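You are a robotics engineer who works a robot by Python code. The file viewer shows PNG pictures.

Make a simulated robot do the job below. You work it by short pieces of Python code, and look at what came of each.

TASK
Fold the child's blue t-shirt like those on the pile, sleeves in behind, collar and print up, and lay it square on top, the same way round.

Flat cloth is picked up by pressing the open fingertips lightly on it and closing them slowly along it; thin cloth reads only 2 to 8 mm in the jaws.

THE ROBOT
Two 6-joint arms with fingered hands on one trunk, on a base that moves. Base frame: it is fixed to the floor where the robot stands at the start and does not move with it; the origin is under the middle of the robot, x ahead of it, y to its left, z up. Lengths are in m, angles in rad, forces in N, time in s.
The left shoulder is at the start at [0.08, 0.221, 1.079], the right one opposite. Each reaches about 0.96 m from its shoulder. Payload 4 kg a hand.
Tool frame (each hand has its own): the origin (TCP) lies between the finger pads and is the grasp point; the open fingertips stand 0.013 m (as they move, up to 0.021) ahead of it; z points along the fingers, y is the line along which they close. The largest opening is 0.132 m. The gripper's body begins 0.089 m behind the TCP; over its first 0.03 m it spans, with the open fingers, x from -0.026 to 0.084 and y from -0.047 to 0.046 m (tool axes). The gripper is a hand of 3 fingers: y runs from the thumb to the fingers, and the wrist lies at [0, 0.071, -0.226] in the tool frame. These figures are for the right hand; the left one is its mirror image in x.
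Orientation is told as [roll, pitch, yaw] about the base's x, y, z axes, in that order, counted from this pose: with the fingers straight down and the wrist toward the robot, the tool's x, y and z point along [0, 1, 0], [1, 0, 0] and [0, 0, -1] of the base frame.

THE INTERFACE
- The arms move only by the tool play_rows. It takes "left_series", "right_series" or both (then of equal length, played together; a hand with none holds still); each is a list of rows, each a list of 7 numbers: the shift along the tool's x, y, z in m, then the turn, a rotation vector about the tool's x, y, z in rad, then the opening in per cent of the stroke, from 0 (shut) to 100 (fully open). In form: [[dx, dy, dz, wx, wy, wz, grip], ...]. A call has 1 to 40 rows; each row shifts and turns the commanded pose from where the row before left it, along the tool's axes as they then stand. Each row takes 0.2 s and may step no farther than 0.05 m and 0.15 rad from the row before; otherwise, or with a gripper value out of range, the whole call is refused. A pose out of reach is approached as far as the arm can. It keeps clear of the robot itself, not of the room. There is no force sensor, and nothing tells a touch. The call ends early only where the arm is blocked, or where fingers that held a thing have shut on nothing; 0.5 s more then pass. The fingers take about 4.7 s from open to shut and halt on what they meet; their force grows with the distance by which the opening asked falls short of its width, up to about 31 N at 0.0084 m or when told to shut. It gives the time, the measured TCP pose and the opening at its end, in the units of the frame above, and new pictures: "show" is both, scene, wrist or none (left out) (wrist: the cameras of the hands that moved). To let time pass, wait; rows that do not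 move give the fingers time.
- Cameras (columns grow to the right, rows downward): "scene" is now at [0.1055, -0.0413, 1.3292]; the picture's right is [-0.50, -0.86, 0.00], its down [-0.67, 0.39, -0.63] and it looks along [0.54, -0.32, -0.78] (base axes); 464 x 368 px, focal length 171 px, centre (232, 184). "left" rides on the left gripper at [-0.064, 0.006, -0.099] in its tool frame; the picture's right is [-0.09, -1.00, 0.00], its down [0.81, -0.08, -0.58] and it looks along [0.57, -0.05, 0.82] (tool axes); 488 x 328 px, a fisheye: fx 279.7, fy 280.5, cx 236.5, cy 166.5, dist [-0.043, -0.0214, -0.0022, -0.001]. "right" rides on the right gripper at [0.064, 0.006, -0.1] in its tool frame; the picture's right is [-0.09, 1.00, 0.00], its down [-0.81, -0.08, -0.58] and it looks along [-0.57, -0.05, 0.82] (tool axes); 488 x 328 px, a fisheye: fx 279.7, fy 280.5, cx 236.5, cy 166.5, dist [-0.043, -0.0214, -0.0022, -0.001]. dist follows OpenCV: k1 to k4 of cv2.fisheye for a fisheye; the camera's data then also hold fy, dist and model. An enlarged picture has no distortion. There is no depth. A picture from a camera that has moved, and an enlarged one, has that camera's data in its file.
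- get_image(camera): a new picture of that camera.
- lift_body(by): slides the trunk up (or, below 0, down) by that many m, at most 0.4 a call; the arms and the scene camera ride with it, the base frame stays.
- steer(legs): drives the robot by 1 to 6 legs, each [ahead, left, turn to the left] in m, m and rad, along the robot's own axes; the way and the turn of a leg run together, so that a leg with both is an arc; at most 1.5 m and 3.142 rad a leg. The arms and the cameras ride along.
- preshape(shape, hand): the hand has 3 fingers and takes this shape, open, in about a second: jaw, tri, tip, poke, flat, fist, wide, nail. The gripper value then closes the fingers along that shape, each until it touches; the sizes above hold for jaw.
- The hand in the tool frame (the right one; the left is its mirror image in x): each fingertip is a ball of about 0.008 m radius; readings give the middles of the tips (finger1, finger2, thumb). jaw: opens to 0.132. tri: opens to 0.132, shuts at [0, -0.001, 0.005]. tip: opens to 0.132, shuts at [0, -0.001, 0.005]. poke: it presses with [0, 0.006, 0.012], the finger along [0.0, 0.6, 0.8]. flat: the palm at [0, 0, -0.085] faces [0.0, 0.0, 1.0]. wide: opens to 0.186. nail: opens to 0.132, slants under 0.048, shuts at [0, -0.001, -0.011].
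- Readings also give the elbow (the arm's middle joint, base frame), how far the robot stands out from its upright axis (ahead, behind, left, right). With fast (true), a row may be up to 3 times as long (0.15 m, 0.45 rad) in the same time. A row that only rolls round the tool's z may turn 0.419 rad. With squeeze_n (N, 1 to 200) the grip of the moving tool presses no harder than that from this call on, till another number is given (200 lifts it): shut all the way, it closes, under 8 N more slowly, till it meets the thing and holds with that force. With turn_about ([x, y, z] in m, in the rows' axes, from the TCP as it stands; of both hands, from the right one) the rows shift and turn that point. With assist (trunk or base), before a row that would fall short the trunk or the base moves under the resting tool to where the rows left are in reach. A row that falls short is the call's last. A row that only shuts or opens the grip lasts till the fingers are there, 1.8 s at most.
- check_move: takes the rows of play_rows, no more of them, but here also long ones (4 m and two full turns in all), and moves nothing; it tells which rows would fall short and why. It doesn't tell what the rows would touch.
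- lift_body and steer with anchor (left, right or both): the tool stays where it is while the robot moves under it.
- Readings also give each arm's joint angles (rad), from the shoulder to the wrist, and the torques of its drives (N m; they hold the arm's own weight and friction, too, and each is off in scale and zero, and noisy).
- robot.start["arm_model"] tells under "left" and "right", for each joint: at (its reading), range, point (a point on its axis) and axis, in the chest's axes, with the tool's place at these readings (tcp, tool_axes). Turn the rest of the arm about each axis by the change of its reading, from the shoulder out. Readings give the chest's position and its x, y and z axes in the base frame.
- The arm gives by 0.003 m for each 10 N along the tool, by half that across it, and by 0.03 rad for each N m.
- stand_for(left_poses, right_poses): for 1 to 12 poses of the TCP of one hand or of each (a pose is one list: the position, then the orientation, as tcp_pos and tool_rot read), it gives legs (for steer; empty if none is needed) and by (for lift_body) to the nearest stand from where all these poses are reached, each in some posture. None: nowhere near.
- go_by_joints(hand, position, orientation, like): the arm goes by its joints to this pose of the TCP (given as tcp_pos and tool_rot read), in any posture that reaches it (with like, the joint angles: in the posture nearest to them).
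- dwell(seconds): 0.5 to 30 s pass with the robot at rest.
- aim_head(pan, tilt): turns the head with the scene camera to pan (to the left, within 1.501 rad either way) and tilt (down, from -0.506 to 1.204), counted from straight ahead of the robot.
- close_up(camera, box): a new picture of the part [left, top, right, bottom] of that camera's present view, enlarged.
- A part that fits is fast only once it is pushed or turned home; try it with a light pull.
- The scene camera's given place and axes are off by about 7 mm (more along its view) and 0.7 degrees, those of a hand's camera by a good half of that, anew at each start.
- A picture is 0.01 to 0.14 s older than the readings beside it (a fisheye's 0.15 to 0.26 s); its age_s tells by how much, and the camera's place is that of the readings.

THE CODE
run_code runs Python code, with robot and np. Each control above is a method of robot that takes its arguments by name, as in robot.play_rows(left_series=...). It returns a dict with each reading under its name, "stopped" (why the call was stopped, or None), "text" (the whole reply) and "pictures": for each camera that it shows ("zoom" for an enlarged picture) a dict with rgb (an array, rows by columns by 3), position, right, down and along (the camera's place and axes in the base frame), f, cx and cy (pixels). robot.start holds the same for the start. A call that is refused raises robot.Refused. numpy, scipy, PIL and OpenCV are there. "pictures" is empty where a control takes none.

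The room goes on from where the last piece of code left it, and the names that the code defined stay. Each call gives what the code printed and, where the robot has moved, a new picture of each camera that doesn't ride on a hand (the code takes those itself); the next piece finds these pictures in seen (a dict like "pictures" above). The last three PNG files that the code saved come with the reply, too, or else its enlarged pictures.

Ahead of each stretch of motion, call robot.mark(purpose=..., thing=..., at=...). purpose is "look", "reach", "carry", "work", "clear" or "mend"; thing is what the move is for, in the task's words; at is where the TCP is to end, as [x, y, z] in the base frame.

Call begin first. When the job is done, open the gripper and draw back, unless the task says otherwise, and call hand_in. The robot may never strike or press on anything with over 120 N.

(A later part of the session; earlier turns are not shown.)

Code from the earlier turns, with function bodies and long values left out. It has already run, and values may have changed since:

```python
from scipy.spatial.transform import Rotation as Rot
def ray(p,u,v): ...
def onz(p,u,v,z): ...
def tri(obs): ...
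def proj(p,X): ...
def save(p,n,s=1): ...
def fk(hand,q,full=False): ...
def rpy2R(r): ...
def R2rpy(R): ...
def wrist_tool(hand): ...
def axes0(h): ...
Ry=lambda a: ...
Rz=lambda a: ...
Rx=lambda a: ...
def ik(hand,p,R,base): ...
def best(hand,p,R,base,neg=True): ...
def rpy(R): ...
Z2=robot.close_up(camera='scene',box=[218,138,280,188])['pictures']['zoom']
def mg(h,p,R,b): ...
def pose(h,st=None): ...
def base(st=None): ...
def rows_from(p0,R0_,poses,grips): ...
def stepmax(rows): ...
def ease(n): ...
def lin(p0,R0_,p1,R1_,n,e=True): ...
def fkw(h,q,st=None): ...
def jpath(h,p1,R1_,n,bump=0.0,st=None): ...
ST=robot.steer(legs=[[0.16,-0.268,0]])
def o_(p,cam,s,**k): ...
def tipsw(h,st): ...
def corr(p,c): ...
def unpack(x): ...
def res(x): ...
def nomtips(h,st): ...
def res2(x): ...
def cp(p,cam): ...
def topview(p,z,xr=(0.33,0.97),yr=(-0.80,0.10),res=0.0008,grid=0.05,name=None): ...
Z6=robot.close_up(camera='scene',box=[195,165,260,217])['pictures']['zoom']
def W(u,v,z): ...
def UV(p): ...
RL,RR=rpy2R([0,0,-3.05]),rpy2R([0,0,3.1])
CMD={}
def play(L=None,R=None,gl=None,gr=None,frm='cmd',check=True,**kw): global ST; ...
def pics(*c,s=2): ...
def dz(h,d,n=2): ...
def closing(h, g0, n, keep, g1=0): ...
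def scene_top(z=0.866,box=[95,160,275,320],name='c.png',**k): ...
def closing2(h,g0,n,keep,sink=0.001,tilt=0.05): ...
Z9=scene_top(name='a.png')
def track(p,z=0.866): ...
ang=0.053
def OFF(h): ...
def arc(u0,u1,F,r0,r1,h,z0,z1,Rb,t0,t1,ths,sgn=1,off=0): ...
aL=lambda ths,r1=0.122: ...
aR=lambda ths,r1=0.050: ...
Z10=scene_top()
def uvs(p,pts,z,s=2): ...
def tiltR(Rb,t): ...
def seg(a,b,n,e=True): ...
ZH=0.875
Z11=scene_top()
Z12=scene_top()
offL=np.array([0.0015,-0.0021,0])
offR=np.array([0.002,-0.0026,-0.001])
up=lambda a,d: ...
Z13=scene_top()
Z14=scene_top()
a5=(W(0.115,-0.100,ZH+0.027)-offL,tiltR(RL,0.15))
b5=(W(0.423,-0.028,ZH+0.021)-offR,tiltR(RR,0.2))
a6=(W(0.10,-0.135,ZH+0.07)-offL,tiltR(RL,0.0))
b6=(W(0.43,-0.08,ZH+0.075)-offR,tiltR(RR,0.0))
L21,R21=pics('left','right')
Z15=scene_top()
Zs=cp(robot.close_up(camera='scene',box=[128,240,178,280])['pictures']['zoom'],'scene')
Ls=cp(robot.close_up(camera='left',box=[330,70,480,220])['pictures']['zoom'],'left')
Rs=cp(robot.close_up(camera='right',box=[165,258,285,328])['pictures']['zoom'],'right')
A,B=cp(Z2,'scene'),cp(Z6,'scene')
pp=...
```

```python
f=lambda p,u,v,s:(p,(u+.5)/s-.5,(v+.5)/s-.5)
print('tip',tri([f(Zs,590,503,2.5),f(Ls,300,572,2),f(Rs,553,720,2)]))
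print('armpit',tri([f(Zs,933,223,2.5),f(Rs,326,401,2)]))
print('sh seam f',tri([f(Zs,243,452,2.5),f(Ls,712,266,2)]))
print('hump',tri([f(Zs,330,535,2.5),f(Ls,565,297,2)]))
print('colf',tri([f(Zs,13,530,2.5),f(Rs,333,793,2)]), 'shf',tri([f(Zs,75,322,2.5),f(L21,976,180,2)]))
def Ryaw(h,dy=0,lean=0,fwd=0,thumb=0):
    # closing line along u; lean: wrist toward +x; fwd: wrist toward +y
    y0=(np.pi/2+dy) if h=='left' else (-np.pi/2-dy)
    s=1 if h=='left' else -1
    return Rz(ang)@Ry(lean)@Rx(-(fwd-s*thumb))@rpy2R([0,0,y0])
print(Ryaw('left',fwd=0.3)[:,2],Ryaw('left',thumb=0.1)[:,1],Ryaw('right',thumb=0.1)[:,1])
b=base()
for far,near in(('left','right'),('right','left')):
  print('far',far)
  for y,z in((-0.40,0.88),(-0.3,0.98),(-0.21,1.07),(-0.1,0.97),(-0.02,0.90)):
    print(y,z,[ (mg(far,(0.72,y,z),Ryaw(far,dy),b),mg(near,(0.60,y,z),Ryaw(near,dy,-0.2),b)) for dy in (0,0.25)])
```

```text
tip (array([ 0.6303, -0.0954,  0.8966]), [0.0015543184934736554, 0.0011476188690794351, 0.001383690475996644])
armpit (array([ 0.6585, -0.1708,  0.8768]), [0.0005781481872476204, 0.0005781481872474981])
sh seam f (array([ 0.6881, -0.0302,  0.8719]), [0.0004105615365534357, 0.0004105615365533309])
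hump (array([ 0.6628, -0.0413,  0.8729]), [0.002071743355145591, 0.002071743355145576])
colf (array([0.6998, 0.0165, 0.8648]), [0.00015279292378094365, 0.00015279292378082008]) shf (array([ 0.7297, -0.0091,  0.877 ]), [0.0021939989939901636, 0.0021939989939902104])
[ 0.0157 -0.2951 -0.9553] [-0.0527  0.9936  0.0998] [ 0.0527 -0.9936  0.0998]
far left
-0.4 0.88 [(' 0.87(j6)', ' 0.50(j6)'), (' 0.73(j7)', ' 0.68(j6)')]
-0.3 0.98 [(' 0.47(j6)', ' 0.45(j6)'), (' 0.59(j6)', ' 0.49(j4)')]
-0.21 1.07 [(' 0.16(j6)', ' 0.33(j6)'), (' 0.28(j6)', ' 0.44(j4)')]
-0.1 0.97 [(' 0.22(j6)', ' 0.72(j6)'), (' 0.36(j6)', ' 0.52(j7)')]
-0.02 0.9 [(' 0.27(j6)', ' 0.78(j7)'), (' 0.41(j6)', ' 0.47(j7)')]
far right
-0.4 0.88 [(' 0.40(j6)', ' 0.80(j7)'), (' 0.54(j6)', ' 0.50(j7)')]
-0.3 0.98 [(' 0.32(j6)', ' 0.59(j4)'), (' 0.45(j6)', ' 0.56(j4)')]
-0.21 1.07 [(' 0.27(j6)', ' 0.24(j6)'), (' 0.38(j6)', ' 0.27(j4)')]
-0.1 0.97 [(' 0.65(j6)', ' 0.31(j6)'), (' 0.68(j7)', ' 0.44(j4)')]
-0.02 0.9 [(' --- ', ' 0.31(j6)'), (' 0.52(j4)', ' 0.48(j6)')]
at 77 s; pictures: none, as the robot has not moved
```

```python
def tool_tri(items):
    A=np.zeros((3,3));b=np.zeros(3);rs=[]
    for Z,(px,py),p,R in items:
        X=np.array([0.97-py*0.0008,0.10-px*0.0008,0.866]);o=np.array(Z['position']);d=(X-o)/np.linalg.norm(X-o)
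        o=R.T@(o-np.array(p));d=R.T@d;M=np.eye(3)-np.outer(d,d);A+=M;b+=M@o;rs.append((o,d))
    X=np.linalg.solve(A,b);return X,[np.linalg.norm(np.cross(X-o,d)).round(4) for o,d in rs]
print('Lclamp',tool_tri([(Z13,(238,325),(0.6641,-0.0932,0.9069),tiltR(RL,-0.35)),(Z9,(272,565),(0.4643,-0.1099,0.8735),tiltR(RL,0.095)),(Z10,(228,208),(0.6397,-0.0987,0.9543),tiltR(RL,0.286)),(Z11,(248,250),(0.6448,-0.098,0.8907),tiltR(RL,0.35)),(Z15,(211,480),(0.5065,-0.0883,0.9464),RL)]))
print('Rclamp',tool_tri([(Z13,(602,237),(0.7328,-0.4022,0.8911),tiltR(RR,-0.35)),(Z9,(608,460),(0.541,-0.4088,0.8885),RR),(Z10,(603,305),(0.6055,-0.4078,0.9105),tiltR(RR,0.2625)),(Z12,(603,166),(0.7085,-0.4032,0.9344),RR)]))
print('Lcam',tool_tri([(Z13,(77,355),(0.6641,-0.0932,0.9069),tiltR(RL,-0.35)),(Z14,(82,408),(0.6303,-0.0947,0.9054),tiltR(RL,-0.35))]))
p,R=pose('left')
def on_toolx(pic,u,v,x):
    o,d=ray(pic,u/2,v/2);o=R.T@(o-p);d=R.T@d;return o+d*(x-o[0])/d[0]
print('thumb joints',on_toolx(L21,652,378,-0.004),on_toolx(L21,792,462,-0.011),'finger',on_toolx(L21,262,259,-0.021),on_toolx(L21,140,360,-0.023))
# does check_move see the other arm?
pr,Rr=pose('right')
print(robot.check_move(left_series=rows_from(p,R,[(pr+[0,0.03,0],R)],[28]))['text'])
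```

```text
Lclamp (array([ 0.0346, -0.0024, -0.1177]), [np.float64(0.0021), np.float64(0.0009), np.float64(0.0019), np.float64(0.0007), np.float64(0.0013)])
Rclamp (array([-0.0366, -0.0032, -0.119 ]), [np.float64(0.0014), np.float64(0.0009), np.float64(0.0013), np.float64(0.001)])
Lcam (array([-0.0702,  0.0072, -0.1348]), [np.float64(0.0006), np.float64(0.0006)])
thumb joints [-0.004  -0.0328 -0.0203] [-0.011  -0.0488 -0.0483] finger [-0.021   0.0383 -0.0175] [-0.023   0.0456 -0.0489]
left hand would fall short: row 1 (row 1: the arm would meet the other arm; short by 0.061 m and 0.0 rad; no clear posture reaches the last pose from here; it does with the base -0.071 m ahead and -0.071 to the left; it does with the tool turned by [-0.332, -0.401, 0.0] rad about the base axes; with assist the robot looks for a place from which the rows are in reach)
left fingertips at the last pose, as now bent (base frame): [[0.553, -0.375, 0.942], [0.554, -0.399, 0.943], [0.607, -0.383, 0.943]]
at 77 s; pictures: scene
```

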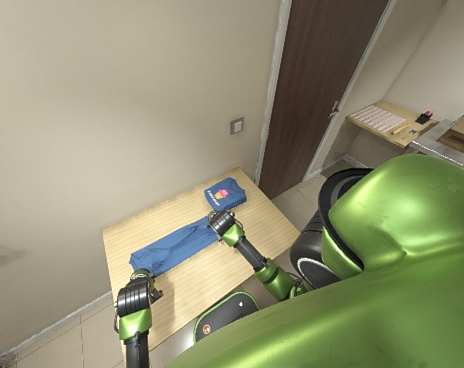

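```python
O=np.array([0.6525,0.0165]);ang=0.025;ev=np.array([np.cos(ang),np.sin(ang)]);eu=np.array([ev[1],-ev[0]])
print([UV(onz(R21,u/2,v/2,0.87)) for u,v in((107,236),(456,122),(290,160))])
def chk(L,R,g=30):
    a={}
    if L: a['left_series']=rows_from(*CMD['left'],L,[g]*len(L))
    if R: a['right_series']=rows_from(*CMD['right'],R,[g]*len(R))
    t=robot.check_move(**a)['text'];return '\n'.join(l[:260] for l in t.split('\n') if 'fingertips at' not in l)
def jpath2(h,A,B,n,bump=0.0,b=None):
    b=b or base();q0=best(h,*A,b)[0];q1=best(h,*B,b)[0]
    a,Aa=fkw(h,q0);bb,Bb=fkw(h,q1);out=[]
    w0=Rot.from_matrix(Aa.T@A[1]).as_rotvec();w1=Rot.from_matrix(Bb.T@B[1]).as_rotvec()
    for t in ease(n):
        p,R=fkw(h,q0+(q1-q0)*t)
        out.append((p+(A[0]-a)*(1-t)+(B[0]-bb)*t+np.array([0,0,bump*np.sin(np.pi*t)]),R@Rot.from_rotvec(w0*(1-t)+w1*t).as_matrix()))
    return out
for ln,lf,dyn,dyf in((-0.1,0.0,0,0),(-0.15,0.05,0,0),(-0.2,0.1,0,0),(-0.25,0.1,0.15,0),(-0.3,0.15,0,0)):
    hL=(W(0.40,0.052,0.96),Ryaw('left',dyf,lf,0,0.04));hR=(W(0.40,-0.058,0.96),Ryaw('right',dyn,ln,0,0.04))
    pre=(W(0.25,0.052,0.98),hL[1])
    L=jpath2('left',CMD['left'],pre,8,0.03)+[hL];R=jpath2('right',CMD['right'],hR,8,0.03)+[hR]
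    for u,z,fw in((0.41,0.879,0),(0.32,0.95,0.1),(0.24,1.03,0.2),(0.15,0.96,0.3),(0.08,0.905,0.35)):
        L.append((W(u,0.052,z),Ryaw('left',dyf,lf,fw,0.04)));R.append((W(u,-0.058,z),Ryaw('right',dyn,ln,fw,0.04)))
    print(ln,lf,dyn,dyf,chk(L,R))
```

```text
[array([0.4372, 0.0763]), array([ 0.4468, -0.0794]), array([ 0.4455, -0.0194])]
-0.1 0.0 0 0 right hand would fall short: row 14 (row 14: the arm would meet the other arm; short by 0.026 m and 0.017 rad; the last pose is in reach with the trunk moved by -0.1 m; with assist the robot looks for a place from which the rows are in reach)
-0.15 0.05 0 0 right hand would fall short: row 14 (row 14: the arm would meet the other arm; short by 0.036 m and 0.017 rad; the last pose is in reach with the trunk moved by -0.15 m; with assist the robot looks for a place from which the rows are in reach)
-0.2 0.1 0 0 right hand would fall short: row 14 (row 14: the arm would meet the other arm; short by 0.039 m and 0.017 rad; the last pose is in reach with the trunk moved by -0.15 m; with assist the robot looks for a place from which the rows are in reach)
-0.25 0.1 0.15 0 right hand would fall short: row 14 (row 14: the arm would meet the other arm; short by 0.05 m and 0.017 rad; the last pose is in reach with the trunk moved by -0.2 m; with assist the robot looks for a place from which the rows are in reach)
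-0.3 0.15 0 0 right hand would fall short: row 14 (row 14: the arm would meet the other arm; short by 0.051 m and 0.017 rad; the last pose is in reach with the trunk moved by -0.2 m; with assist the robot looks for a place from which the rows are in reach)
at 77 s; pictures: scene
```

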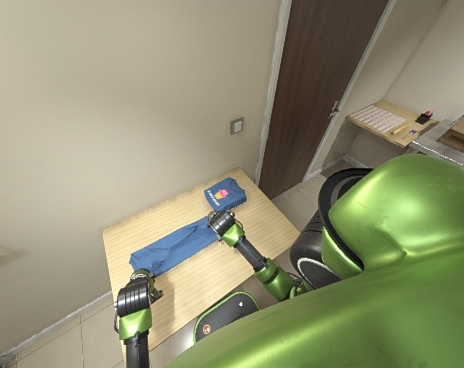

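```python
ln,lf=-0.15,0.07
for fn,ff in((0.2,0.35),(0.1,0.35),(0.2,0.2),(0.0,0.3)):
    hL=(W(0.40,0.052,0.96),Ryaw('left',0,lf,0,0.04));hR=(W(0.40,-0.058,0.96),Ryaw('right',0,ln,0,0.04))
    pre=(W(0.25,0.052,0.98),hL[1])
    L=jpath2('left',CMD['left'],pre,8,0.03)+[hL];R=jpath2('right',CMD['right'],hR,8,0.03)+[hR]
    for u,z,fw in((0.41,0.879,0),(0.32,0.95,0.3),(0.24,1.03,0.6),(0.15,0.96,0.8),(0.07,0.905,1)):
        L.append((W(u,0.052,z),Ryaw('left',0,lf,fw*ff,0.04)));R.append((W(u,-0.058,z),Ryaw('right',0,ln,fw*fn,0.04)))
    for u,z in((0.04,0.905),(-0.02,0.905),(-0.04,0.96)):
        L.append((W(u,0.052,z),Ryaw('left',0,lf,0.1)));R.append((W(u,-0.058,z),Ryaw('right',0,ln,0)))
    print(fn,ff,chk(L,R))
def hand_pts(h,p,R,g=0.04):
    s=1 if h=='right' else -1
    T=np.array([[0.012,g/2+.008,.005],[-0.012,g/2+.008,.005],[0,-g/2-.009,.004],[0,-0.05,-0.048],[0,0.047,-0.048],[s*0.075,0.007,-0.11],[s*0.075,0.007,-0.14],[0,0,-0.12],[0,0.071,-0.226]])
    rad=np.array([.008,.008,.008,.012,.022,.016,.016,.045,.065])
    return p+T@R.T,rad
PR_=jpath2('right',CMD['right'],hR,32,0.05)
print(np.array([[*p,(hand_pts('right',p,R)[0][:,2]-hand_pts('right',p,R)[1]).min()] for p,R in PR_[::2]]),stepmax(rows_from(*CMD['right'],PR_,[0]*32)))
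PL_=jpath2('left',(W(0.12,-0.10,0.94),RL),pre,32,0.05)
print(np.array([[*p,(hand_pts('left',p,R)[0][:,2]-hand_pts('left',p,R)[1]).min()] for p,R in PL_[::2]]))
```

```text
0.2 0.35 left hand would fall short: row 17 (row 17: joint 5 at its end (1 is at the shoulder); short by 0.007 m and 0.0 rad; the last pose is in reach with the trunk moved by 0.05 m; with assist the robot looks for a place from which the rows are in reach)
right hand would fall short: row 17 (row 17: the arm would meet the other arm; short by 0.054 m and 0.0 rad; the last pose is in reach with the trunk moved by -0.1 m; with assist the robot looks for a place from which the rows are in reach)
0.1 0.35 left hand would fall short: row 17 (row 17: joint 5 at its end (1 is at the shoulder); short by 0.007 m and 0.0 rad; the last pose is in reach with the trunk moved by 0.05 m; with assist the robot looks for a place from which the rows are in reach)
right hand would fall short: row 17 (row 17: the arm would meet the other arm; short by 0.054 m and 0.0 rad; the last pose is in reach with the trunk moved by -0.1 m; with assist the robot looks for a place from which the rows are in reach)
0.2 0.2 left hand would fall short: row 17 (row 17: joint 5 at its end (1 is at the shoulder); short by 0.007 m and 0.0 rad; the last pose is in reach with the trunk moved by 0.05 m; with assist the robot looks for a place from which the rows are in reach)
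right hand would fall short: row 14, 17 (row 14: the arm would meet the other arm; short by 0.018 m and 0.0 rad; the last pose is in reach with the trunk moved by -0.1 m; with assist the robot looks for a place from which the rows are in reach)
0.0 0.3 left hand would fall short: row 17 (row 17: joint 5 at its end (1 is at the shoulder); short by 0.007 m and 0.0 rad; the last pose is in reach with the trunk moved by 0.05 m; with assist the robot looks for a place from which the rows are in reach)
right hand would fall short: row 17 (row 17: the arm would meet the other arm; short by 0.054 m and 0.0 rad; the last pose is in reach with the trunk moved by -0.1 m; with assist the robot looks for a place from which the rows are in reach)
[[ 0.5761 -0.4032  0.9532  0.9399]
 [ 0.5759 -0.3805  0.9611  0.9474]
 [ 0.5794 -0.3545  0.9748  0.9585]
 [ 0.5881 -0.3286  0.9945  0.9745]
 [ 0.6029 -0.307   1.0187  0.9943]
 [ 0.6233 -0.2937  1.0442  1.0149]
 [ 0.647  -0.2911  1.066   1.0326]
 [ 0.6702 -0.2992  1.0797  1.0401]
 [ 0.6887 -0.3157  1.0822  1.0412]
 [ 0.6991 -0.3364  1.0732  1.0381]
 [ 0.6994 -0.3567  1.0551  1.024 ]
 [ 0.6901 -0.3731  1.0321  1.0054]
 [ 0.6734 -0.3837  1.0087  0.9865]
 [ 0.6527 -0.3885  0.9885  0.9701]
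 [ 0.6314 -0.3888  0.9733  0.9577]
 [ 0.6124 -0.3864  0.9633  0.9496]] (np.float64(0.018001518224718446), np.float64(0.1915851380973112))
[[ 0.5579 -0.1174  0.9414  0.928 ]
 [ 0.5657 -0.145   0.9475  0.9335]
 [ 0.5789 -0.1767  0.9595  0.9429]
 [ 0.5989 -0.2086  0.9781  0.9575]
 [ 0.6261 -0.2359  1.0014  0.9762]
 [ 0.6593 -0.2547  1.0259  0.9958]
 [ 0.6955 -0.2627  1.0466  1.0125]
 [ 0.7303 -0.2601  1.0587  1.0202]
 [ 0.7589 -0.2499  1.0598  1.0227]
 [ 0.7773 -0.2365  1.0505  1.0173]
 [ 0.784  -0.2244  1.034   1.005 ]
 [ 0.7796 -0.2165  1.0152  0.9909]
 [ 0.7671 -0.214   0.9985  0.9785]
 [ 0.7501 -0.2164  0.9868  0.9702]
 [ 0.7325 -0.222   0.9808  0.9663]
 [ 0.7171 -0.2288  0.9795  0.9661]]
at 77 s; pictures: scene
```

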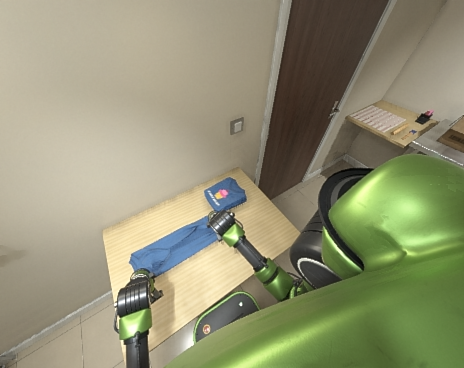

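```python
def turnpath(h,A,B,n,bump,comp=0.7):
    P=jpath2(h,A,B,n,0.0);out=[]
    for (p,R),t in zip(P,ease(n)):
        s=A[0]+(B[0]-A[0])*t
        out.append((s+(p-s)*(1-comp)+np.array([0,0,bump*np.sin(np.pi*t)]),R))
    return out
RLh,RRh=Ryaw('left',0,lf,0,0.04),Ryaw('right',0,ln,0,0.04)
hR=(W(0.412,-0.058,0.93)-offR,RRh)
TR=turnpath('right',CMD['right'],hR,42,0.05)
print(stepmax(rows_from(*CMD['right'],TR,[0]*42)),min(float(mg('right',p,R,base())[:5]) for p,R in TR),min((hand_pts('right',p,R)[0][:,2]-hand_pts('right',p,R)[1]).min() for p,R in TR[:-4]))
Rb=tiltR(RL,0.1)
s0=(np.array([0.620,-0.108,0.925])-offL,Rb);s1=(np.array([0.620,-0.108,0.8985])-offL,Rb);s2=(np.array([0.566,-0.106,0.8975])-offL,Rb);s3=(np.array([0.545,-0.106,0.94])-offL,Rb)
PL_=seg(CMD['left'],s0,7)+seg(s0,s1,4)+seg(s1,s2,8,False)+seg(s2,s3,3,False)
robot.mark(purpose='mend',thing="brush the t-shirt's curled sleeve tip flat",at=list(s3[0]))
play(PL_,TR[:22],34,30)
L22,=pics('left')
Zs=cp(robot.close_up(camera='scene',box=[120,215,200,285])['pictures']['zoom'],'scene');save(Zs,'b.png',2.5)
```

```text
(np.float64(0.005726800396550034), np.float64(0.14572710330322858)) 0.22 0.9273045300270228
left t 82.1 p [ 0.5448 -0.106   0.9408] err [ 0.0013 -0.0021  0.0008] rot [0.002 0.005 0.   ] gap 0.0435 
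  tq [-0.67, 1.11, -0.98, 6.39, -0.07, 0.9, 0.31] tips [[-0.0112, 0.0305, 0.0066], [0.0117, 0.0298, 0.0063], [-0.0001, -0.0322, 0.0053]]
right t 82.1 p [ 0.6216 -0.3799  1.0112] err [ 0.003  -0.0024 -0.0014] rot [ 0.006  0.006 -0.003] gap 0.0389 
  tq [1.13, 1.73, -0.38, 9.63, 0.3, 0.27, -0.19] tips [[0.0119, 0.0282, 0.0056], [-0.0115, 0.027, 0.0051], [-0.0001, -0.0289, 0.0036]]
at 82 s; pictures: scene, a.png, b.png
```

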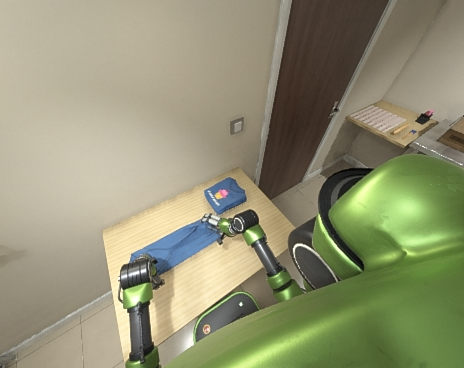

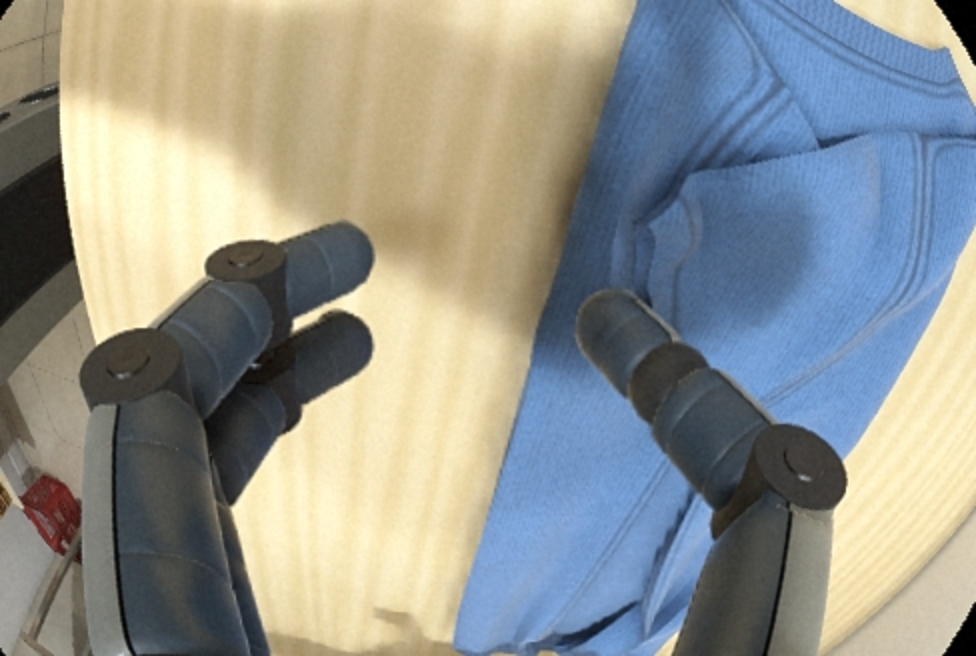

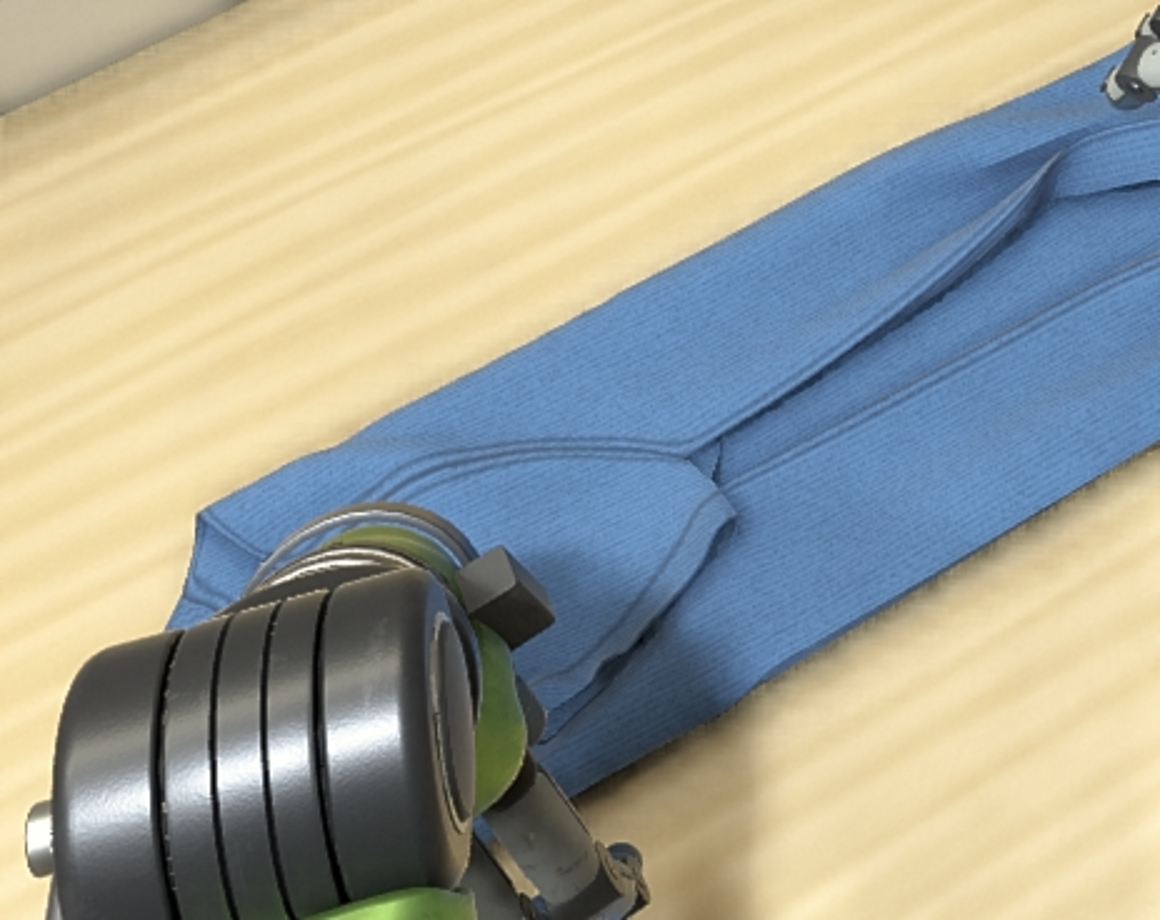

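```python
hL=(W(0.408,0.052,0.93)-offL,RLh)
mid=(W(0.33,0.052,0.975)-offL,RLh)
TL=turnpath('left',CMD['left'],mid,36,0.04)
print(stepmax(rows_from(*CMD['left'],TL,[0]*36)))
# even out the turning rate
def resample(A,P,n):
    Q=[A]+P;d=[max(np.linalg.norm(b[0]-a[0])/0.03,np.linalg.norm(Rot.from_matrix(a[1].T@b[1]).as_rotvec())/0.14) for a,b in zip(Q,Q[1:])]
    s=np.r_[0,np.cumsum(d)];out=[]
    for t in np.linspace(0,s[-1],n+1)[1:]:
        i=min(np.searchsorted(s,t-1e-9)-1,len(d)-1);f_=(t-s[i])/d[i];a,b=Q[i],Q[i+1]
        out.append((a[0]+(b[0]-a[0])*f_,a[1]@Rot.from_rotvec(f_*Rot.from_matrix(a[1].T@b[1]).as_rotvec()).as_matrix()))
    return out
TL=resample(CMD['left'],TL,33)+seg(mid,hL,7)
TR2=TR[22:]+[TR[-1]]*20
print(stepmax(rows_from(*CMD['left'],TL,[0]*40)),min(float(mg('left',p,R,base())[:5]) for p,R in TL),min((hand_pts('left',p,R)[0][:,2]-hand_pts('left',p,R)[1]).min() for p,R in TL[:-4]))
def clearance(L,R):
    m=9
    for a,b in zip(L,R):
        P,r=hand_pts('left',*a);Q,s=hand_pts('right',*b)
        m=min(m,(np.linalg.norm(P[:,None]-Q[None],axis=2)-r[:,None]-s[None]).min())
    return m
print(clearance(TL,TR2))
robot.mark(purpose='reach',thing="t-shirt's hem",at=list(hL[0]))
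play(TL,TR2,31,31)
L23,R23=pics('left','right');Z16=scene_top()
```

```text
(np.float64(0.012853159075181265), np.float64(0.17292784746607823))
(np.float64(0.016014720563405607), np.float64(0.1510300270962343)) 0.3 0.9284334105934812
0.00021576139170163128
Traceback (most recent call last):
  File "code52", line 24, in <module>
    play(TL,TR2,31,31)
    ~~~~^^^^^^^^^^^^^^
  File "code20", line 20, in play
    ST=robot.play_rows(**a,**kw)
Refused: row 3 steps farther than a row can; nothing moved
at 82 s; pictures: scene
```

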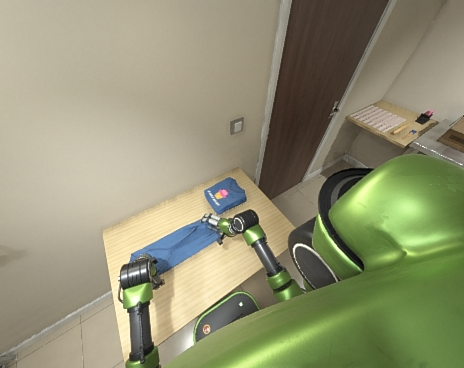

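```python
ln,lf=-0.17,0.08;VN,VF=-0.060,0.055
RLh,RRh=Ryaw('left',0,lf,0,0.04),Ryaw('right',0,ln,0,0.04)
hL=(W(0.408,VF,0.93)-offL,RLh);hR=(W(0.412,VN,0.93)-offR,RRh);mid=(W(0.34,VF,0.97)-offL,RLh)
TL=resample(CMD['left'],turnpath('left',CMD['left'],mid,36,0.04),35)+seg(mid,hL,5)
TR2=TR[22:-3]+seg(TR[-4],hR,5,False);TR2+=[hR]*(40-len(TR2))
print(stepmax(rows_from(*CMD['left'],TL,[0]*40)),stepmax(rows_from(*CMD['right'],TR2,[0]*40)),[round(clearance([a],[b]),3) for a,b in zip(TL,TR2)])
robot.mark(purpose='reach',thing="t-shirt's hem",at=list(hL[0]))
play(TL,TR2,31,31)
L23,R23=pics('left','right');Z16=scene_top()
```

```text
(np.float64(0.0195652982599295), np.float64(0.1425455921757298)) (np.float64(0.005726800396550034), np.float64(0.14481224820882815)) [np.float64(0.206), np.float64(0.205), np.float64(0.195), np.float64(0.182), np.float64(0.17), np.float64(0.16), np.float64(0.151), np.float64(0.143), np.float64(0.134), np.float64(0.124), np.float64(0.115), np.float64(0.109), np.float64(0.105), np.float64(0.104), np.float64(0.104), np.float64(0.106), np.float64(0.11), np.float64(0.096), np.float64(0.082), np.float64(0.071), np.float64(0.062), np.float64(0.057), np.float64(0.054), np.float64(0.056), np.float64(0.055), np.float64(0.052), np.float64(0.048), np.float64(0.045), np.float64(0.043), np.float64(0.042), np.float64(0.036), np.float64(0.034), np.float64(0.033), np.float64(0.036), np.float64(0.04), np.float64(0.034), np.float64(0.024), np.float64(0.015), np.float64(0.01), np.float64(0.009)]
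left t 91.1 p [ 0.7167 -0.3906  0.9292] err [ 0.0005 -0.0027 -0.0008] rot [ 0.004  0.004 -0.002] gap 0.0409 
  tq [-0.06, 13.73, -1.21, 6.14, 0.63, 0.69, 0.4] tips [[-0.0123, 0.0284, 0.0046], [0.0123, 0.0278, 0.0052], [-0.0002, -0.0307, 0.0038]]
right t 91.1 p [ 0.6032 -0.3979  0.9297] err [ 0.0024 -0.0036 -0.0013] rot [ 0.008  0.001 -0.   ] gap 0.0406 
  tq [1.22, 4.45, 0.0, 9.04, 0.43, 0.16, -0.15] tips [[0.0119, 0.0293, 0.006], [-0.0117, 0.0285, 0.0051], [0.0003, -0.0297, 0.004]]
at 91 s; pictures: scene, a.png, b.png, c.png
```

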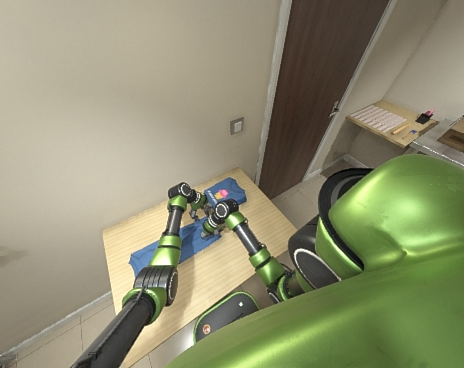

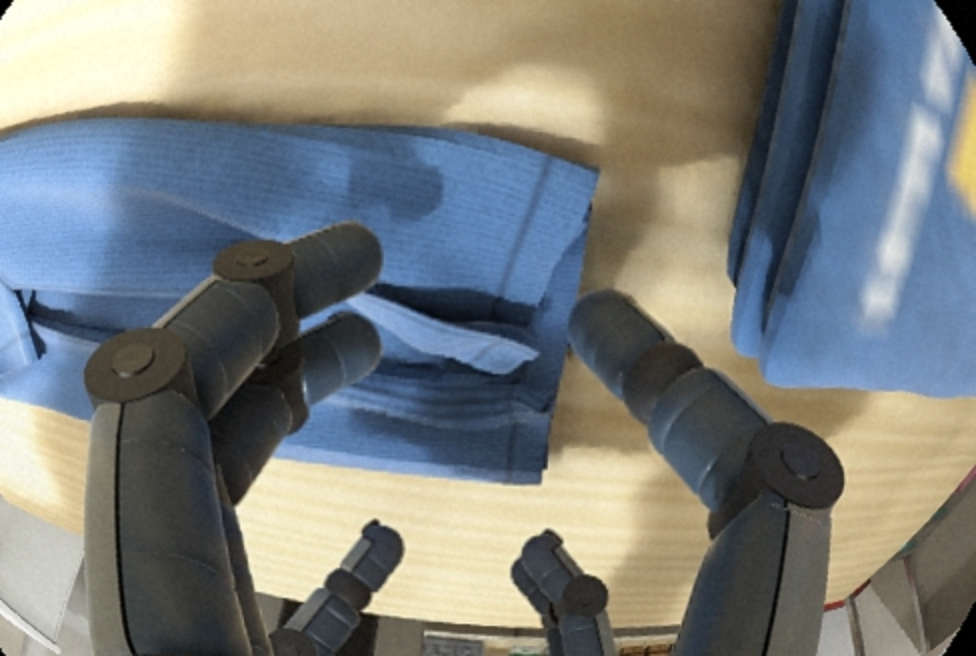

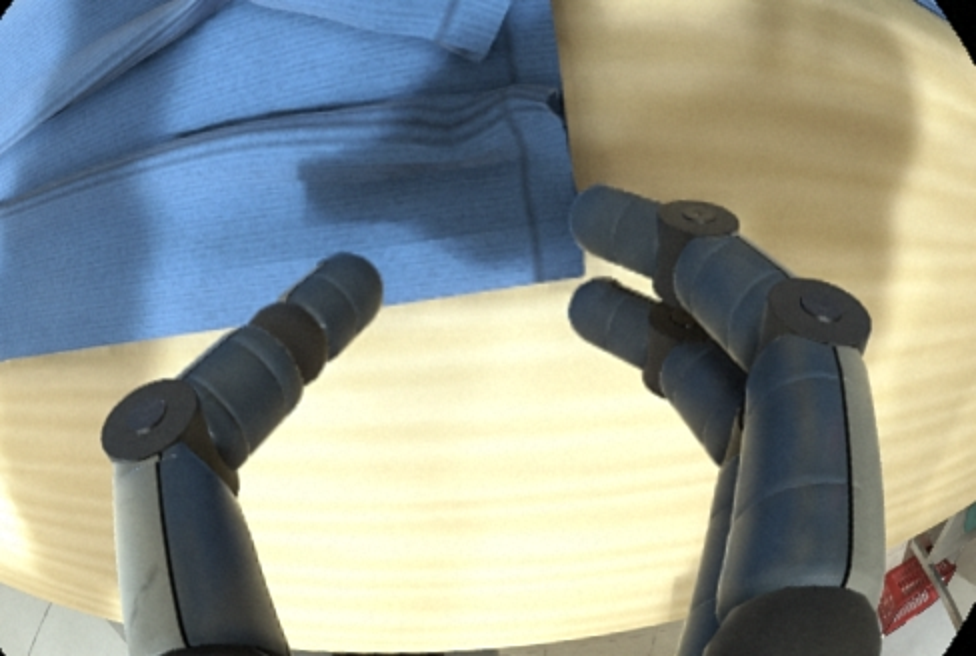

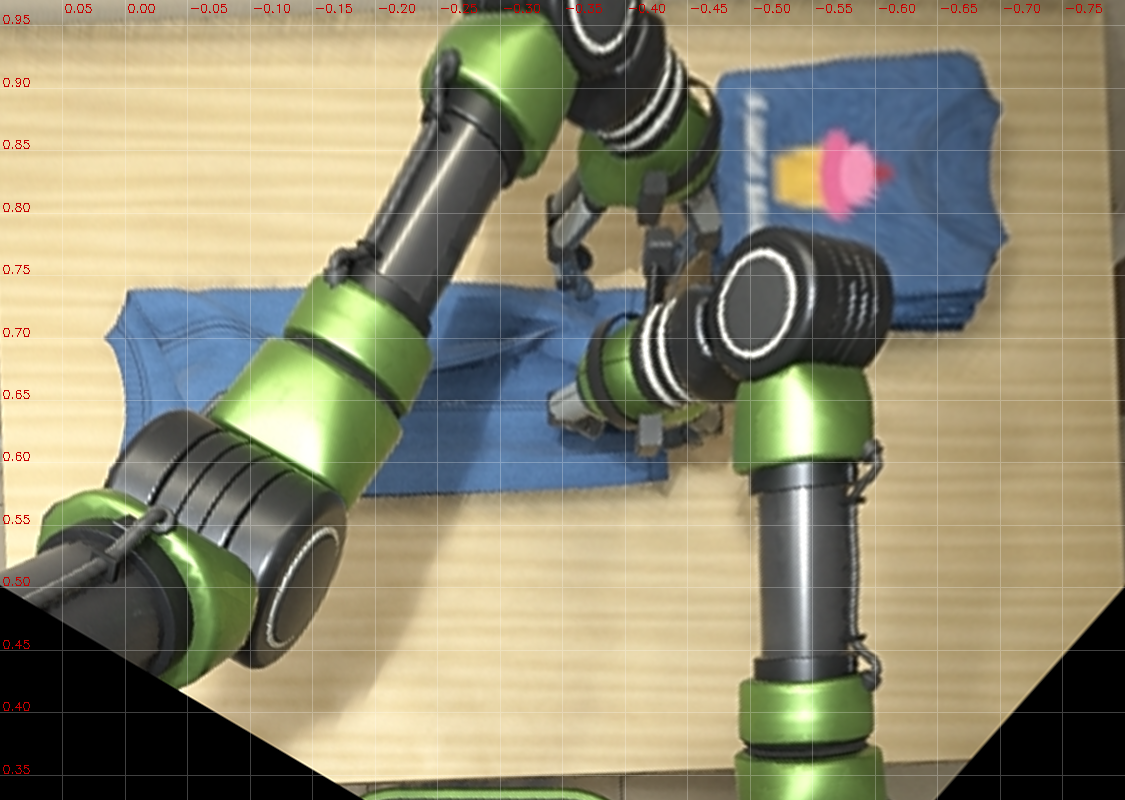

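```python
print('L',uvs(L23,[(598,170),(540,303),(585,250),(542,484),(400,127),(200,120)],0.870),uvs(L23,[(585,250)],0.865))
print('R',uvs(R23,[(583,276),(568,130),(300,315),(0,360)],0.870))
print('pile',[onz(L23,u/2,v/2,z) for u,v,z in((729,270,0.875),(735,340,0.88),(765,378,0.915),(760,120,0.875))])
print(tri([(L23,542/2,484/2),(R23,583/2,276/2)]))
for h in('left','right'): print([(UV(t),t[2].round(4)) for t in tipsw(h,ST)])
```

```text
L [array([0.4406, 0.0673]), array([0.431 , 0.0171]), array([0.442 , 0.0396]), array([ 0.4499, -0.0862]), array([0.3826, 0.074 ]), array([0.3178, 0.0757])] [array([0.4431, 0.0367])]
R [array([ 0.4478, -0.0818]), array([ 0.4453, -0.0328]), array([ 0.3498, -0.0855]), array([ 0.1688, -0.0884])]
pile [array([ 0.7076, -0.4731,  0.875 ]), array([ 0.6832, -0.4842,  0.88  ]), array([ 0.6978, -0.4764,  0.915 ]), array([ 0.7594, -0.4656,  0.875 ])]
(array([ 0.5834, -0.4334,  0.8743]), [0.0008894133506997363, 0.0008894133506997351])
[(array([0.38 , 0.066]), np.float64(0.9248)), (array([0.3805, 0.0415]), np.float64(0.9263)), (array([0.4391, 0.0537]), np.float64(0.924))]
[(array([ 0.4425, -0.0471]), np.float64(0.9267)), (array([ 0.4417, -0.0705]), np.float64(0.9236)), (array([ 0.3835, -0.0585]), np.float64(0.9249))]
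at 91 s; pictures: none, as the robot has not moved
```

```python
offL=np.array([0.0005,-0.0027,-0.0005]);offR=np.array([0.0024,-0.0034,-0.0013])
VN,VF=-0.061,0.053
RLh,RRh=Ryaw('left',0,lf,0,0.035),Ryaw('right',0,ln,0,0.06)
gL=(W(0.404,VF,0.876)-offL,RLh);gR=(W(0.411,VN,0.8765)-offR,RRh)
robot.mark(purpose='reach',thing="t-shirt's hem",at=list(gL[0]))
play(seg(CMD['left'],up(gL,0.015),4,False)+seg(up(gL,0.015),gL,4),seg(CMD['right'],up(gR,0.015),4,False)+seg(up(gR,0.015),gR,4))
L24,R24=pics('left','right')
for h in('left','right'): print([(UV(t),t[2].round(4)) for t in tipsw(h,ST)])
```

```text
left t 93.2 p [ 0.7164 -0.3852  0.878 ] err [ 0.0013 -0.0019  0.0015] rot [ 0.005  0.004 -0.003] gap 0.0409 
  tq [-0.44, 11.79, -1.21, 4.19, 0.25, 0.77, 0.22] tips [[-0.0123, 0.0284, 0.0046], [0.0123, 0.0278, 0.0052], [0.0002, -0.0291, 0.0041]]
right t 93.2 p [ 0.6016 -0.3952  0.8788] err [ 0.0022 -0.0027  0.001 ] rot [ 0.005 -0.001  0.003] gap 0.0406 
  tq [1.35, 3.15, 0.16, 6.59, -0.02, -0.17, -0.08] tips [[0.0119, 0.0293, 0.006], [-0.0117, 0.0285, 0.0051], [-0.0006, -0.0292, 0.0044]]
[(array([0.3746, 0.0659]), np.float64(0.8735)), (array([0.3752, 0.0413]), np.float64(0.875)), (array([0.4321, 0.0531]), np.float64(0.8728))]
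[(array([ 0.4399, -0.0486]), np.float64(0.8765)), (array([ 0.4391, -0.072 ]), np.float64(0.8733)), (array([ 0.3814, -0.0608]), np.float64(0.8728))]
at 93 s; pictures: scene, a.png, b.png
```

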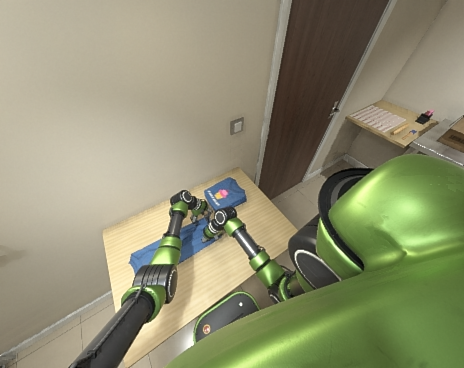

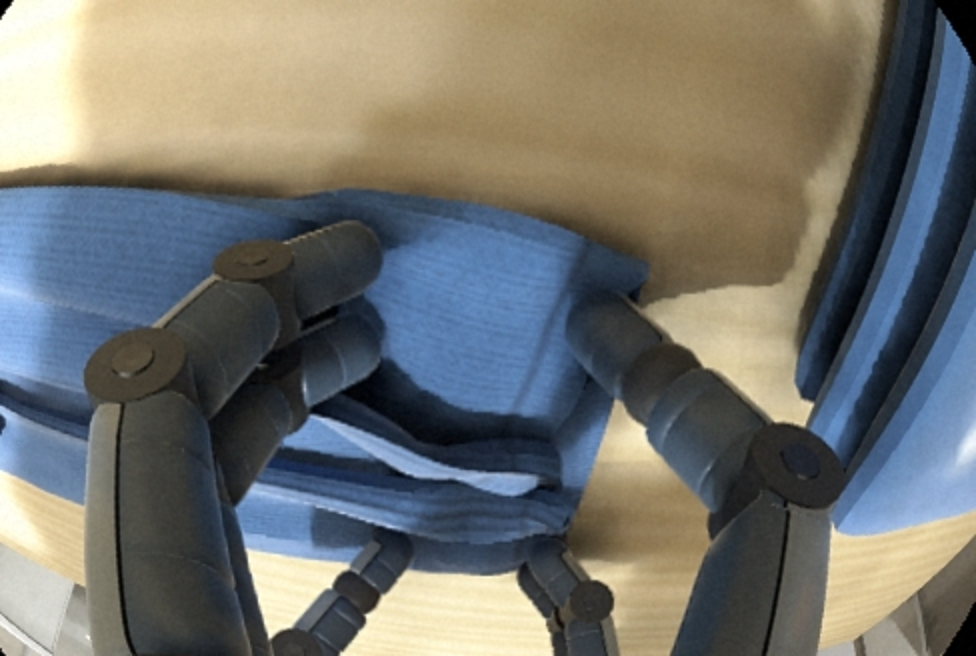

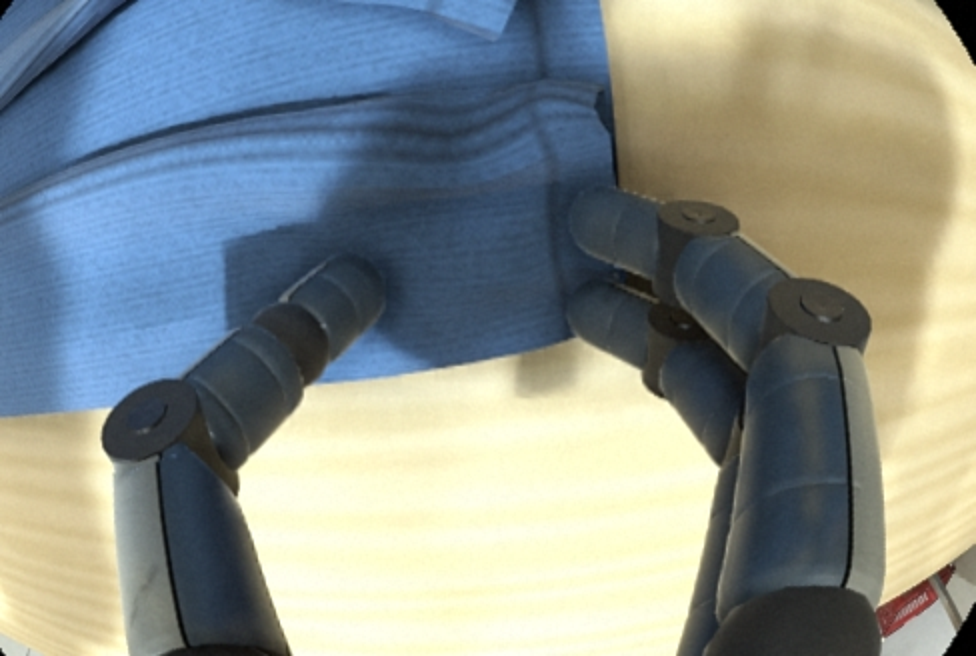

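```python
robot.mark(purpose='work',thing="pinch the t-shirt's hem",at=list(W(0.385,VF,0.876)))
PL_,gl=closing2('left',31,10,-1,sink=0.0012);PR_,gr=closing2('right',31,10,1,sink=0.0012)
play(PL_,PR_,gl,gr)
L25,R25=pics('left','right')
```

```text
left t 95.7 p [ 0.7159 -0.3673  0.8761] err [ 0.0012 -0.0031  0.0008] rot [-0.     0.007 -0.004] gap 0.0104 
  tq [-0.35, 11.63, -1.0, 4.23, -0.15, 0.5, 0.36] tips [[-0.0121, 0.0073, 0.0028], [0.0118, 0.0079, 0.0039], [0.0009, -0.0073, -0.0004]]
right t 95.7 p [ 0.6013 -0.3763  0.8756] err [ 0.0022 -0.0029 -0.001 ] rot [0.006 0.004 0.001] gap 0.0099 
  tq [1.21, 4.73, 0.09, 8.51, 0.38, -0.02, -0.09] tips [[0.0129, 0.0063, 0.0012], [-0.0125, 0.0059, 0.0019], [0.001, -0.0052, -0.001]]
at 96 s; pictures: scene, a.png, b.png
```

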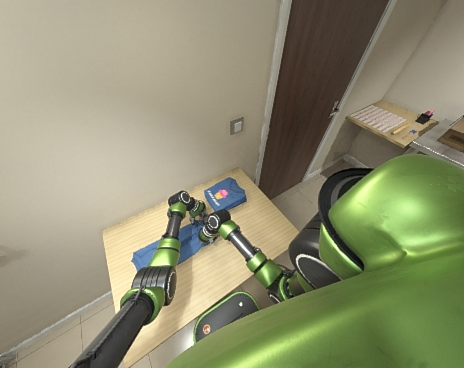

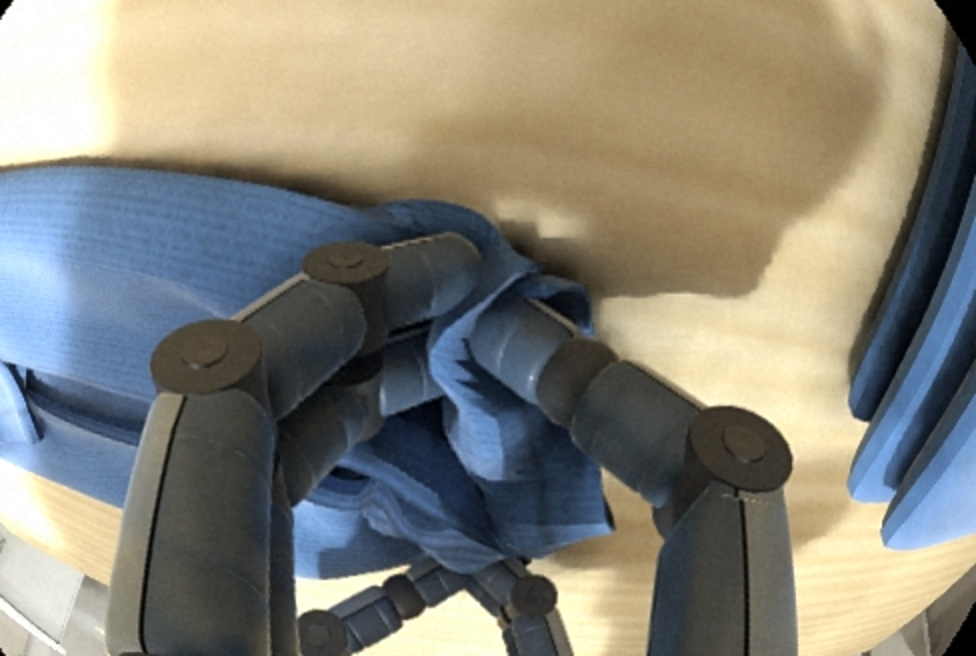

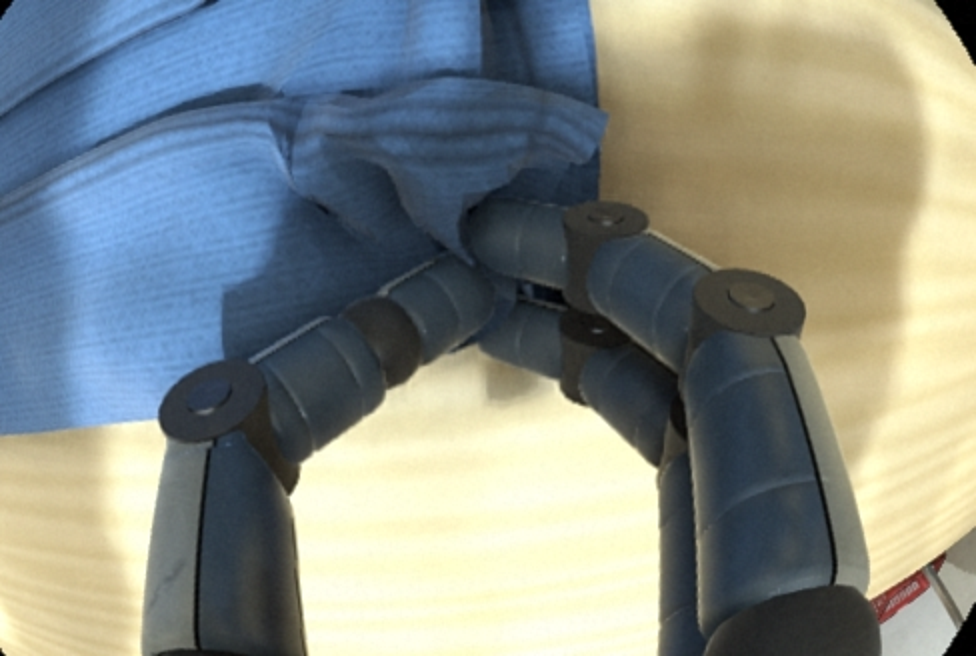

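```python
def pairpose(u,z,fw,du=0.006,dv=0,th=(0.035,0.06),fn=0.15,ff=0.35):
    return (W(u,VF+dv,z)-offL,Ryaw('left',0,lf,fw*ff,th[0])),(W(u+du,VN+dv,z)-offR,Ryaw('right',0,ln,fw*fn,th[1]))
k0=pairpose(0.380,0.892,0);k1=pairpose(0.24,1.02,0.5,th=(0,0));k2=pairpose(0.105,0.912,1,th=(0,0))
PL_=seg(CMD['left'],k0[0],3,False)+seg(k0[0],k1[0],13,False)+seg(k1[0],k2[0],14,False)
PR_=seg(CMD['right'],k0[1],3,False)+seg(k0[1],k1[1],13,False)+seg(k1[1],k2[1],14,False)
print(clearance(PL_,PR_))
robot.mark(purpose='work',thing="fold the t-shirt's hem up to the collar",at=list(k2[0][0]))
play(PL_,PR_)
L26,R26=pics('left','right');Z17=scene_top()
```

```text
0.009213348881918576
left t 102.9 p [ 0.7085 -0.0868  0.9126] err [ 0.0009 -0.0024  0.0001] rot [0.002 0.006 0.   ] gap 0.0099 
  tq [-1.4, 10.24, -0.97, 6.54, 0.88, 0.62, 0.38] tips [[-0.0121, 0.0073, 0.0028], [0.0118, 0.0079, 0.0039], [0.0006, -0.0066, -0.0002]]
right t 102.9 p [ 0.5949 -0.095   0.9131] err [ 0.003  -0.0024 -0.0002] rot [ 0.005  0.003 -0.005] gap 0.0096 
  tq [1.68, 10.26, 0.13, 9.8, 0.02, 0.13, -0.08] tips [[0.0129, 0.0063, 0.0012], [-0.0125, 0.0059, 0.0019], [0.001, -0.0052, -0.001]]
at 103 s; pictures: scene, a.png, b.png, c.png
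```

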